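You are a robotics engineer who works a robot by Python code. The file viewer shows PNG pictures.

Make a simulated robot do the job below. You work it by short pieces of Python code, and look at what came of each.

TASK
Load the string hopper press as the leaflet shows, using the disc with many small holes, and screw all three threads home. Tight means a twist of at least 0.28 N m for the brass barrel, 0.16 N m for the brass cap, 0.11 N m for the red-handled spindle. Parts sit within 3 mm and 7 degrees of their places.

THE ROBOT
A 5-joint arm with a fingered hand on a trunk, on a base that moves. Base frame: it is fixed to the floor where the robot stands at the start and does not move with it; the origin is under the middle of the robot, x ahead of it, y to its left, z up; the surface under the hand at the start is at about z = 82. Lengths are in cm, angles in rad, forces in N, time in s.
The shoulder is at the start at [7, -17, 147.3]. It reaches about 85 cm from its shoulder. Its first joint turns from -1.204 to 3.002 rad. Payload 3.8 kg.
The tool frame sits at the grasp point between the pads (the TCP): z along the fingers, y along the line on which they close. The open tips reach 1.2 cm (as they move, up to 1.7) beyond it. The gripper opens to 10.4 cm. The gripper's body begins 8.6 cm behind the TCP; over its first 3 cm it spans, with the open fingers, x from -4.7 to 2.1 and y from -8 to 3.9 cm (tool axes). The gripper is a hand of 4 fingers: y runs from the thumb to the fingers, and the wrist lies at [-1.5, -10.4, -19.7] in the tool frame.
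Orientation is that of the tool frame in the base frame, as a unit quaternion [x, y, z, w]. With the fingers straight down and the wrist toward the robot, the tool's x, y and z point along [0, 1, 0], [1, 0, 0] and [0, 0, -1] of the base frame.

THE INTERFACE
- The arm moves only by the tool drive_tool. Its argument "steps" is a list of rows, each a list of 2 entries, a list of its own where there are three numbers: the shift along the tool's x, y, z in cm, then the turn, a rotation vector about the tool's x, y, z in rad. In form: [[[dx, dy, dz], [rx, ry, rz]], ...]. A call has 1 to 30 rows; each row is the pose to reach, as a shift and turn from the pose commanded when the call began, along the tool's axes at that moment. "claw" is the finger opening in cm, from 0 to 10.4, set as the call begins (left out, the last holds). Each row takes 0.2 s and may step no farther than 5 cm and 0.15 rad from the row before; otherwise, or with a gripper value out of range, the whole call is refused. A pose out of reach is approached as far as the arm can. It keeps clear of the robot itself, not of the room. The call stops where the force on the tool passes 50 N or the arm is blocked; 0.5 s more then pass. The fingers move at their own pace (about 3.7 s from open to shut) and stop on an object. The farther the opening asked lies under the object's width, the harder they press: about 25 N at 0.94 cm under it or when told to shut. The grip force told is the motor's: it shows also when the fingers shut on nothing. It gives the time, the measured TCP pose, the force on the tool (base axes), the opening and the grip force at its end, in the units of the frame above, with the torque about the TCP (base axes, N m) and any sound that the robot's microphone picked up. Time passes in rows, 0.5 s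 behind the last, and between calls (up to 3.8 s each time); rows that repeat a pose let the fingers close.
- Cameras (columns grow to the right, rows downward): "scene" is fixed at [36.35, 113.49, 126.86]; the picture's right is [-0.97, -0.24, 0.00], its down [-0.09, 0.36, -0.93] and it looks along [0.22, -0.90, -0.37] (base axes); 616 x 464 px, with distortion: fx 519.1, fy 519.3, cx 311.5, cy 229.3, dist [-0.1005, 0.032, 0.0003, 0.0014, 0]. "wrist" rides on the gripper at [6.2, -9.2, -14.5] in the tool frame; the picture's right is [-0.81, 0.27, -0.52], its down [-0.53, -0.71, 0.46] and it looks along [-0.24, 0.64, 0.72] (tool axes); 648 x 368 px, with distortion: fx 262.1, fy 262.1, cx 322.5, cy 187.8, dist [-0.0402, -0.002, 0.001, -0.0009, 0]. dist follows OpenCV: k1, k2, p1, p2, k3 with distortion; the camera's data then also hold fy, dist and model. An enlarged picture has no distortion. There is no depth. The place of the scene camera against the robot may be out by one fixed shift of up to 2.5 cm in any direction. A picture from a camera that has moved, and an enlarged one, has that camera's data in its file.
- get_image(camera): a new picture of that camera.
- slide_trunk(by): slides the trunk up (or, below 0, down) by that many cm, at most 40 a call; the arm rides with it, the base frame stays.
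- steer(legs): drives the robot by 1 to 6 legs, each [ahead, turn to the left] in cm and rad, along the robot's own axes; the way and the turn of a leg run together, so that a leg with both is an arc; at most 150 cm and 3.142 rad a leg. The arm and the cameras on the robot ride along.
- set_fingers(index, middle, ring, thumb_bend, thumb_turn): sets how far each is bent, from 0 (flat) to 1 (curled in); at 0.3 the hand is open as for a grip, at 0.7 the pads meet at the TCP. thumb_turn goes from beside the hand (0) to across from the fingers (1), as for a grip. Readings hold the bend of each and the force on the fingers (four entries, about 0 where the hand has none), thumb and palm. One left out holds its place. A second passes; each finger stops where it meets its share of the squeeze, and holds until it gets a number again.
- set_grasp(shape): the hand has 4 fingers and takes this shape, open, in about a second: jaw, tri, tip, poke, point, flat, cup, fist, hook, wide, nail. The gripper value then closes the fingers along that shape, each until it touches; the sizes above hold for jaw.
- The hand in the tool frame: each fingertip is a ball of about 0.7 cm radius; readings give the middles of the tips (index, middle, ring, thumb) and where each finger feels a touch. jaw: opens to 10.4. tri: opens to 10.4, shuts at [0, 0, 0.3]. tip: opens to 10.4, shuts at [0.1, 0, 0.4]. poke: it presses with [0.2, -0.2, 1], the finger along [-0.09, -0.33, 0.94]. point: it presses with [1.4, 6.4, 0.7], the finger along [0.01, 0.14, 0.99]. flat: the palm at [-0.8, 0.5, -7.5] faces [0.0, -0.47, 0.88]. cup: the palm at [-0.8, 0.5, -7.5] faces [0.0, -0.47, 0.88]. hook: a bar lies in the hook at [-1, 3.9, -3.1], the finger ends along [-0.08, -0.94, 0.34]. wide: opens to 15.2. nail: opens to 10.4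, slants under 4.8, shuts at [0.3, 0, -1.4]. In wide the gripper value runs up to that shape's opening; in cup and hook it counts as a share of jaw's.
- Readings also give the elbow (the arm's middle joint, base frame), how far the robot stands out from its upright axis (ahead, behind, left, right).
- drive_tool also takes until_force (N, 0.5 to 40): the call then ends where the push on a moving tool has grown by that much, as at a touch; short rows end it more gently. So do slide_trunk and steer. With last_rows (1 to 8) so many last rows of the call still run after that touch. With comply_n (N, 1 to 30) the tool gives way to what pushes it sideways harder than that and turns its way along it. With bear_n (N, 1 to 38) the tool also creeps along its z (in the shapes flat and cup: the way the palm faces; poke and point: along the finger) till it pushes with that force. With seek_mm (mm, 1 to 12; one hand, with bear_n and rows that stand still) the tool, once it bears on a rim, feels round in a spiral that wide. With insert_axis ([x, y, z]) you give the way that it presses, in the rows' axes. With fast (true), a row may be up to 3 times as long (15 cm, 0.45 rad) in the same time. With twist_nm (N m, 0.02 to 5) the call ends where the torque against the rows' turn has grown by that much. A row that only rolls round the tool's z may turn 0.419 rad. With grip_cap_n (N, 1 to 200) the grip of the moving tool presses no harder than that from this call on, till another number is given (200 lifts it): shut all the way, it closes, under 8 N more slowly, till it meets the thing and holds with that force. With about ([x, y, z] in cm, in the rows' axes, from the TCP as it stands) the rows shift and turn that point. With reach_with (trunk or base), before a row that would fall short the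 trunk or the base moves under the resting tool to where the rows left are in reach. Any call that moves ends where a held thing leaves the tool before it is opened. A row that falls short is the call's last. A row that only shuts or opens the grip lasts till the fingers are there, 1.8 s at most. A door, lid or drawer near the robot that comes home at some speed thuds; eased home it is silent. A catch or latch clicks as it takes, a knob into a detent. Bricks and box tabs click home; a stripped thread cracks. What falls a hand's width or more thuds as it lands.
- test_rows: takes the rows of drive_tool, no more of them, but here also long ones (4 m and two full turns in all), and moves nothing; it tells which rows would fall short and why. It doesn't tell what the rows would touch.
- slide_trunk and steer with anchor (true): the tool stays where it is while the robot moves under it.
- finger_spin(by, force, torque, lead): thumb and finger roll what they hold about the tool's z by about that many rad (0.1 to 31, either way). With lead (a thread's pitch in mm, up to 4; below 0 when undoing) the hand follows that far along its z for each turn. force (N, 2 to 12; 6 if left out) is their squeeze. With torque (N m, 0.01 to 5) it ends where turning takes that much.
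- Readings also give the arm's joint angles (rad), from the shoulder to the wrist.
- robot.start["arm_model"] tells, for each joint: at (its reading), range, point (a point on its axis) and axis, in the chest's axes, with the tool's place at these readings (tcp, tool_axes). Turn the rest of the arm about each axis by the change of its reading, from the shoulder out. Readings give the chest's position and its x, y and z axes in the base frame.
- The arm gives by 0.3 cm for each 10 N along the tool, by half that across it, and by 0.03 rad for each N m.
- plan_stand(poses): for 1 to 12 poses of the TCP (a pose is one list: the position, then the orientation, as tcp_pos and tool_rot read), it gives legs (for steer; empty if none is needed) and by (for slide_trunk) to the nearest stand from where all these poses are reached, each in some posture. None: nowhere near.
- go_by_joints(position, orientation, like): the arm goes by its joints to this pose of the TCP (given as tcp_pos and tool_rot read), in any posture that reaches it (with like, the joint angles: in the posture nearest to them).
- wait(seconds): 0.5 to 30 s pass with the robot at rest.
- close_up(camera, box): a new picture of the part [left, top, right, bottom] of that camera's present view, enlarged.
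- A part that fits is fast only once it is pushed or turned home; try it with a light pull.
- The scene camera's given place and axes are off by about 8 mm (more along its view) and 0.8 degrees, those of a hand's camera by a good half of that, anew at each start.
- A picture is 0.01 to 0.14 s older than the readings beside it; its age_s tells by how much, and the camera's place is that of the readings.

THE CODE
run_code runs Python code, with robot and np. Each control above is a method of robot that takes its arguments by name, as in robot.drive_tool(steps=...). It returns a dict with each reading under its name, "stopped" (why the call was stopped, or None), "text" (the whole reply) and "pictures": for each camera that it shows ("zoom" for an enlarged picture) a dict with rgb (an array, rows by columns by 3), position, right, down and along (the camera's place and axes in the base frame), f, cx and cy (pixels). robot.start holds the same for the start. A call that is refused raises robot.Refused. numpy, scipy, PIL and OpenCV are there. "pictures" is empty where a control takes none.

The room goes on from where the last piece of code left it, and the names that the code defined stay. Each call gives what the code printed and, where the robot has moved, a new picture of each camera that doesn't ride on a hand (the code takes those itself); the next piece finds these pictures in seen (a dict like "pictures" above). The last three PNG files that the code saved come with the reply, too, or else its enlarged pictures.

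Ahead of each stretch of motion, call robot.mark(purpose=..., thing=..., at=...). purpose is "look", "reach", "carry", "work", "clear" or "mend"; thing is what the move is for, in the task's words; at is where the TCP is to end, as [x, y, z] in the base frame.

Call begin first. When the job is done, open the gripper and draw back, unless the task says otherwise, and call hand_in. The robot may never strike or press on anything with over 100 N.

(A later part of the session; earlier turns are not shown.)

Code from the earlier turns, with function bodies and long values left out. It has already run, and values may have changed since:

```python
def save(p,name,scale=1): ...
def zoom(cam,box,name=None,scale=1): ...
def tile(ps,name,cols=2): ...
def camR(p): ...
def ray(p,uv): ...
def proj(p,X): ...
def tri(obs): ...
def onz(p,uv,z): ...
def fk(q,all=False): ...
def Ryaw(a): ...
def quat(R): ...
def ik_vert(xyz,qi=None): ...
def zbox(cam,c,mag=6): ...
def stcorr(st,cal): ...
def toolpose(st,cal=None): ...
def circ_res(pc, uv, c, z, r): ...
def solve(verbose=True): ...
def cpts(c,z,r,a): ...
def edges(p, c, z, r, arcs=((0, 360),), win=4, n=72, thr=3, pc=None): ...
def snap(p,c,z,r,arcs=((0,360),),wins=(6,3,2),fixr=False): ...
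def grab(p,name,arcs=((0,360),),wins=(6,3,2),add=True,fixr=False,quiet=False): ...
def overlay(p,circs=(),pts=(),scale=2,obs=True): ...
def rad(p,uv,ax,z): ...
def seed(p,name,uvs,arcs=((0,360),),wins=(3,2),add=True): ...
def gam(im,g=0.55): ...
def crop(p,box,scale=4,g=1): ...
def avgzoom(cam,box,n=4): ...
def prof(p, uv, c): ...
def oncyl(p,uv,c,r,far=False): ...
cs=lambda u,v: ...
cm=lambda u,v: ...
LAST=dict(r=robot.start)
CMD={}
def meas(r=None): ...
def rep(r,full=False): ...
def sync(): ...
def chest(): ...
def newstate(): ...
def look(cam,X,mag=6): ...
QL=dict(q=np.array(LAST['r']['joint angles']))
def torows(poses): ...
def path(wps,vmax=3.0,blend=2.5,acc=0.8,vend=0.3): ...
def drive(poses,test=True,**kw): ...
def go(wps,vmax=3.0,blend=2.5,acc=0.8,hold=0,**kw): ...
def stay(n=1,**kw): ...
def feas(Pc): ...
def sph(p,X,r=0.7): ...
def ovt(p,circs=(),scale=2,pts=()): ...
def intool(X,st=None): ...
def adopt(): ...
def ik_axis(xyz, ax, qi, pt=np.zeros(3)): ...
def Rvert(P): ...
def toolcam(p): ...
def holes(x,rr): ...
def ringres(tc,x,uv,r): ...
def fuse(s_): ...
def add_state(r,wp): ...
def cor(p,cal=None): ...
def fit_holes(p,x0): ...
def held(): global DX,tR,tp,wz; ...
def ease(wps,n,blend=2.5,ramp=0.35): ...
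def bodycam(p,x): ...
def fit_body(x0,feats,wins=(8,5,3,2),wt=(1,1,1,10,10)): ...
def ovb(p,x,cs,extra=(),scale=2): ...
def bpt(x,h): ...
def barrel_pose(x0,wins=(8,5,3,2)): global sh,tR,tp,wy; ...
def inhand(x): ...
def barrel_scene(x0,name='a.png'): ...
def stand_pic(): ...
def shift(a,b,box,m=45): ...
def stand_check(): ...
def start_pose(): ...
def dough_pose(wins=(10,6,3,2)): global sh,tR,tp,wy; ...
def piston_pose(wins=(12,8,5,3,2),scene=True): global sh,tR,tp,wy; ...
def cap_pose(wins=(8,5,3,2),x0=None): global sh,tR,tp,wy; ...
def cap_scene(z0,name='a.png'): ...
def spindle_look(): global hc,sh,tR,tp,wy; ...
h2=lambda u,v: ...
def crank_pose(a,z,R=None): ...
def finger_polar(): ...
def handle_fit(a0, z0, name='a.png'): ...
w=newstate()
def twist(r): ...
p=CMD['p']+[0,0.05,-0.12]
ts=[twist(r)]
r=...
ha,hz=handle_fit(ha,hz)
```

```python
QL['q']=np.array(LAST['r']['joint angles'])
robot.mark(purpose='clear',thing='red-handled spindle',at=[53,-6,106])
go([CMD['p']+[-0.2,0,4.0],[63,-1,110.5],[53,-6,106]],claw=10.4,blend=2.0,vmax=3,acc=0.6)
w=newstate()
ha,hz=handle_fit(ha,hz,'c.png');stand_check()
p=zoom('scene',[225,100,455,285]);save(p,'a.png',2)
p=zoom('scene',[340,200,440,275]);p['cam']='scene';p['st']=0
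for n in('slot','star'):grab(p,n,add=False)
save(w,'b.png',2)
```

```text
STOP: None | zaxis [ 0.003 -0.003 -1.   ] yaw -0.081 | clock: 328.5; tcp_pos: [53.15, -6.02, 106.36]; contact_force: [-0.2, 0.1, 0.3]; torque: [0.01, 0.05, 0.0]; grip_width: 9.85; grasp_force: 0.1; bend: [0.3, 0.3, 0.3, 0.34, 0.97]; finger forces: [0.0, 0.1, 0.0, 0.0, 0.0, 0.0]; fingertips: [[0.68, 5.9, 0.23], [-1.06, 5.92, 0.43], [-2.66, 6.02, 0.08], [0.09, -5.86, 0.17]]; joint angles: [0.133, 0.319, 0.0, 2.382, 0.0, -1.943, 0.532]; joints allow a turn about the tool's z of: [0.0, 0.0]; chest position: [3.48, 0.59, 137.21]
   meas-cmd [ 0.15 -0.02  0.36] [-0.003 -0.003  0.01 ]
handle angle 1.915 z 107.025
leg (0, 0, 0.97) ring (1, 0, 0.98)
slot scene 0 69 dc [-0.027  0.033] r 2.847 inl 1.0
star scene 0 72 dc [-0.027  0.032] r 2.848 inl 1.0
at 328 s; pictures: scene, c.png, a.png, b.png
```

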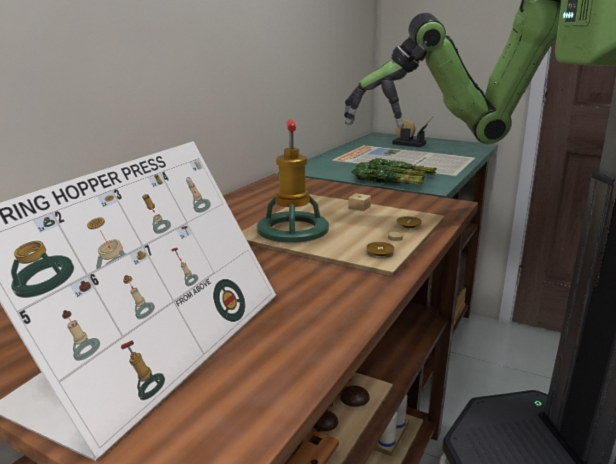

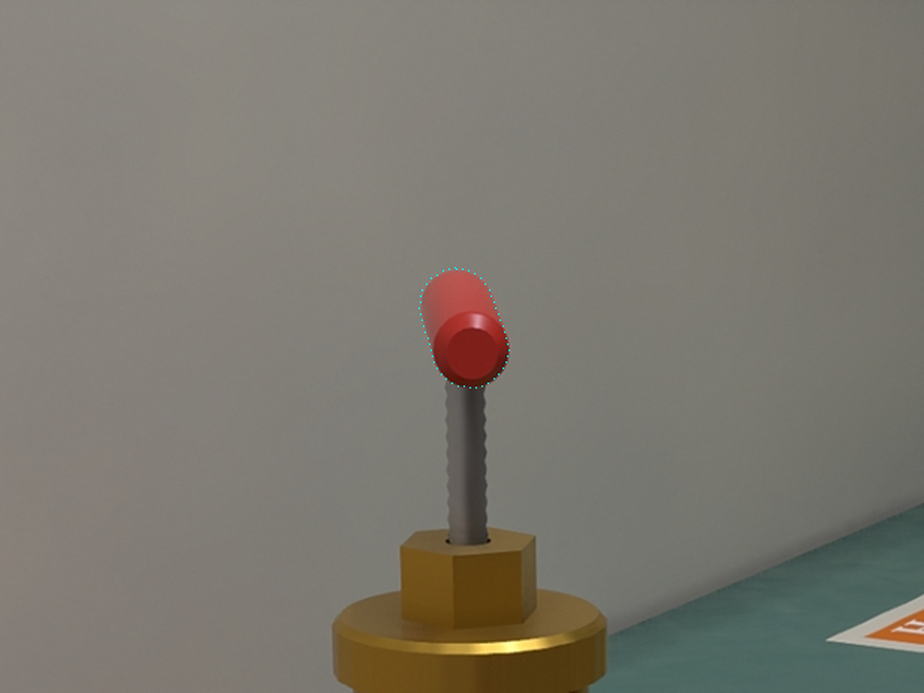

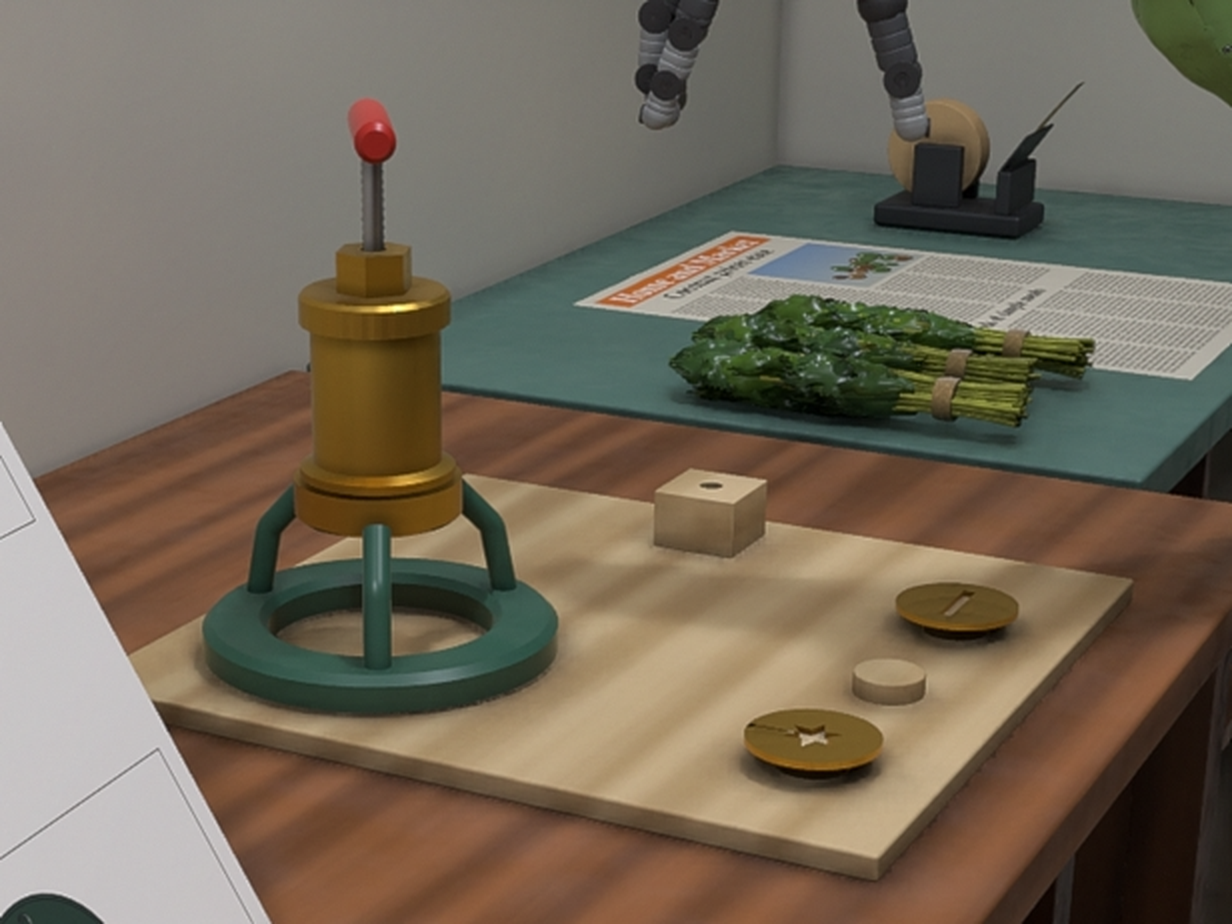

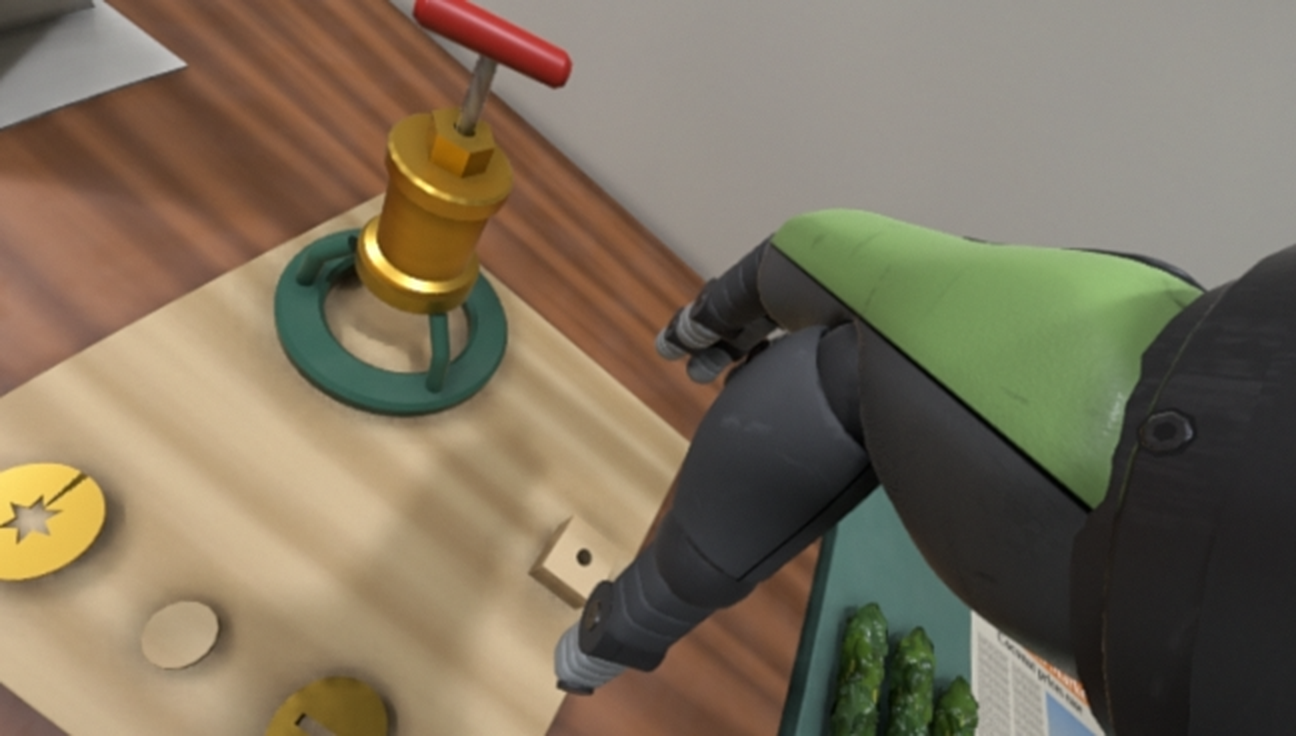

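Request:
hand_in()

```text
Handed in.
```

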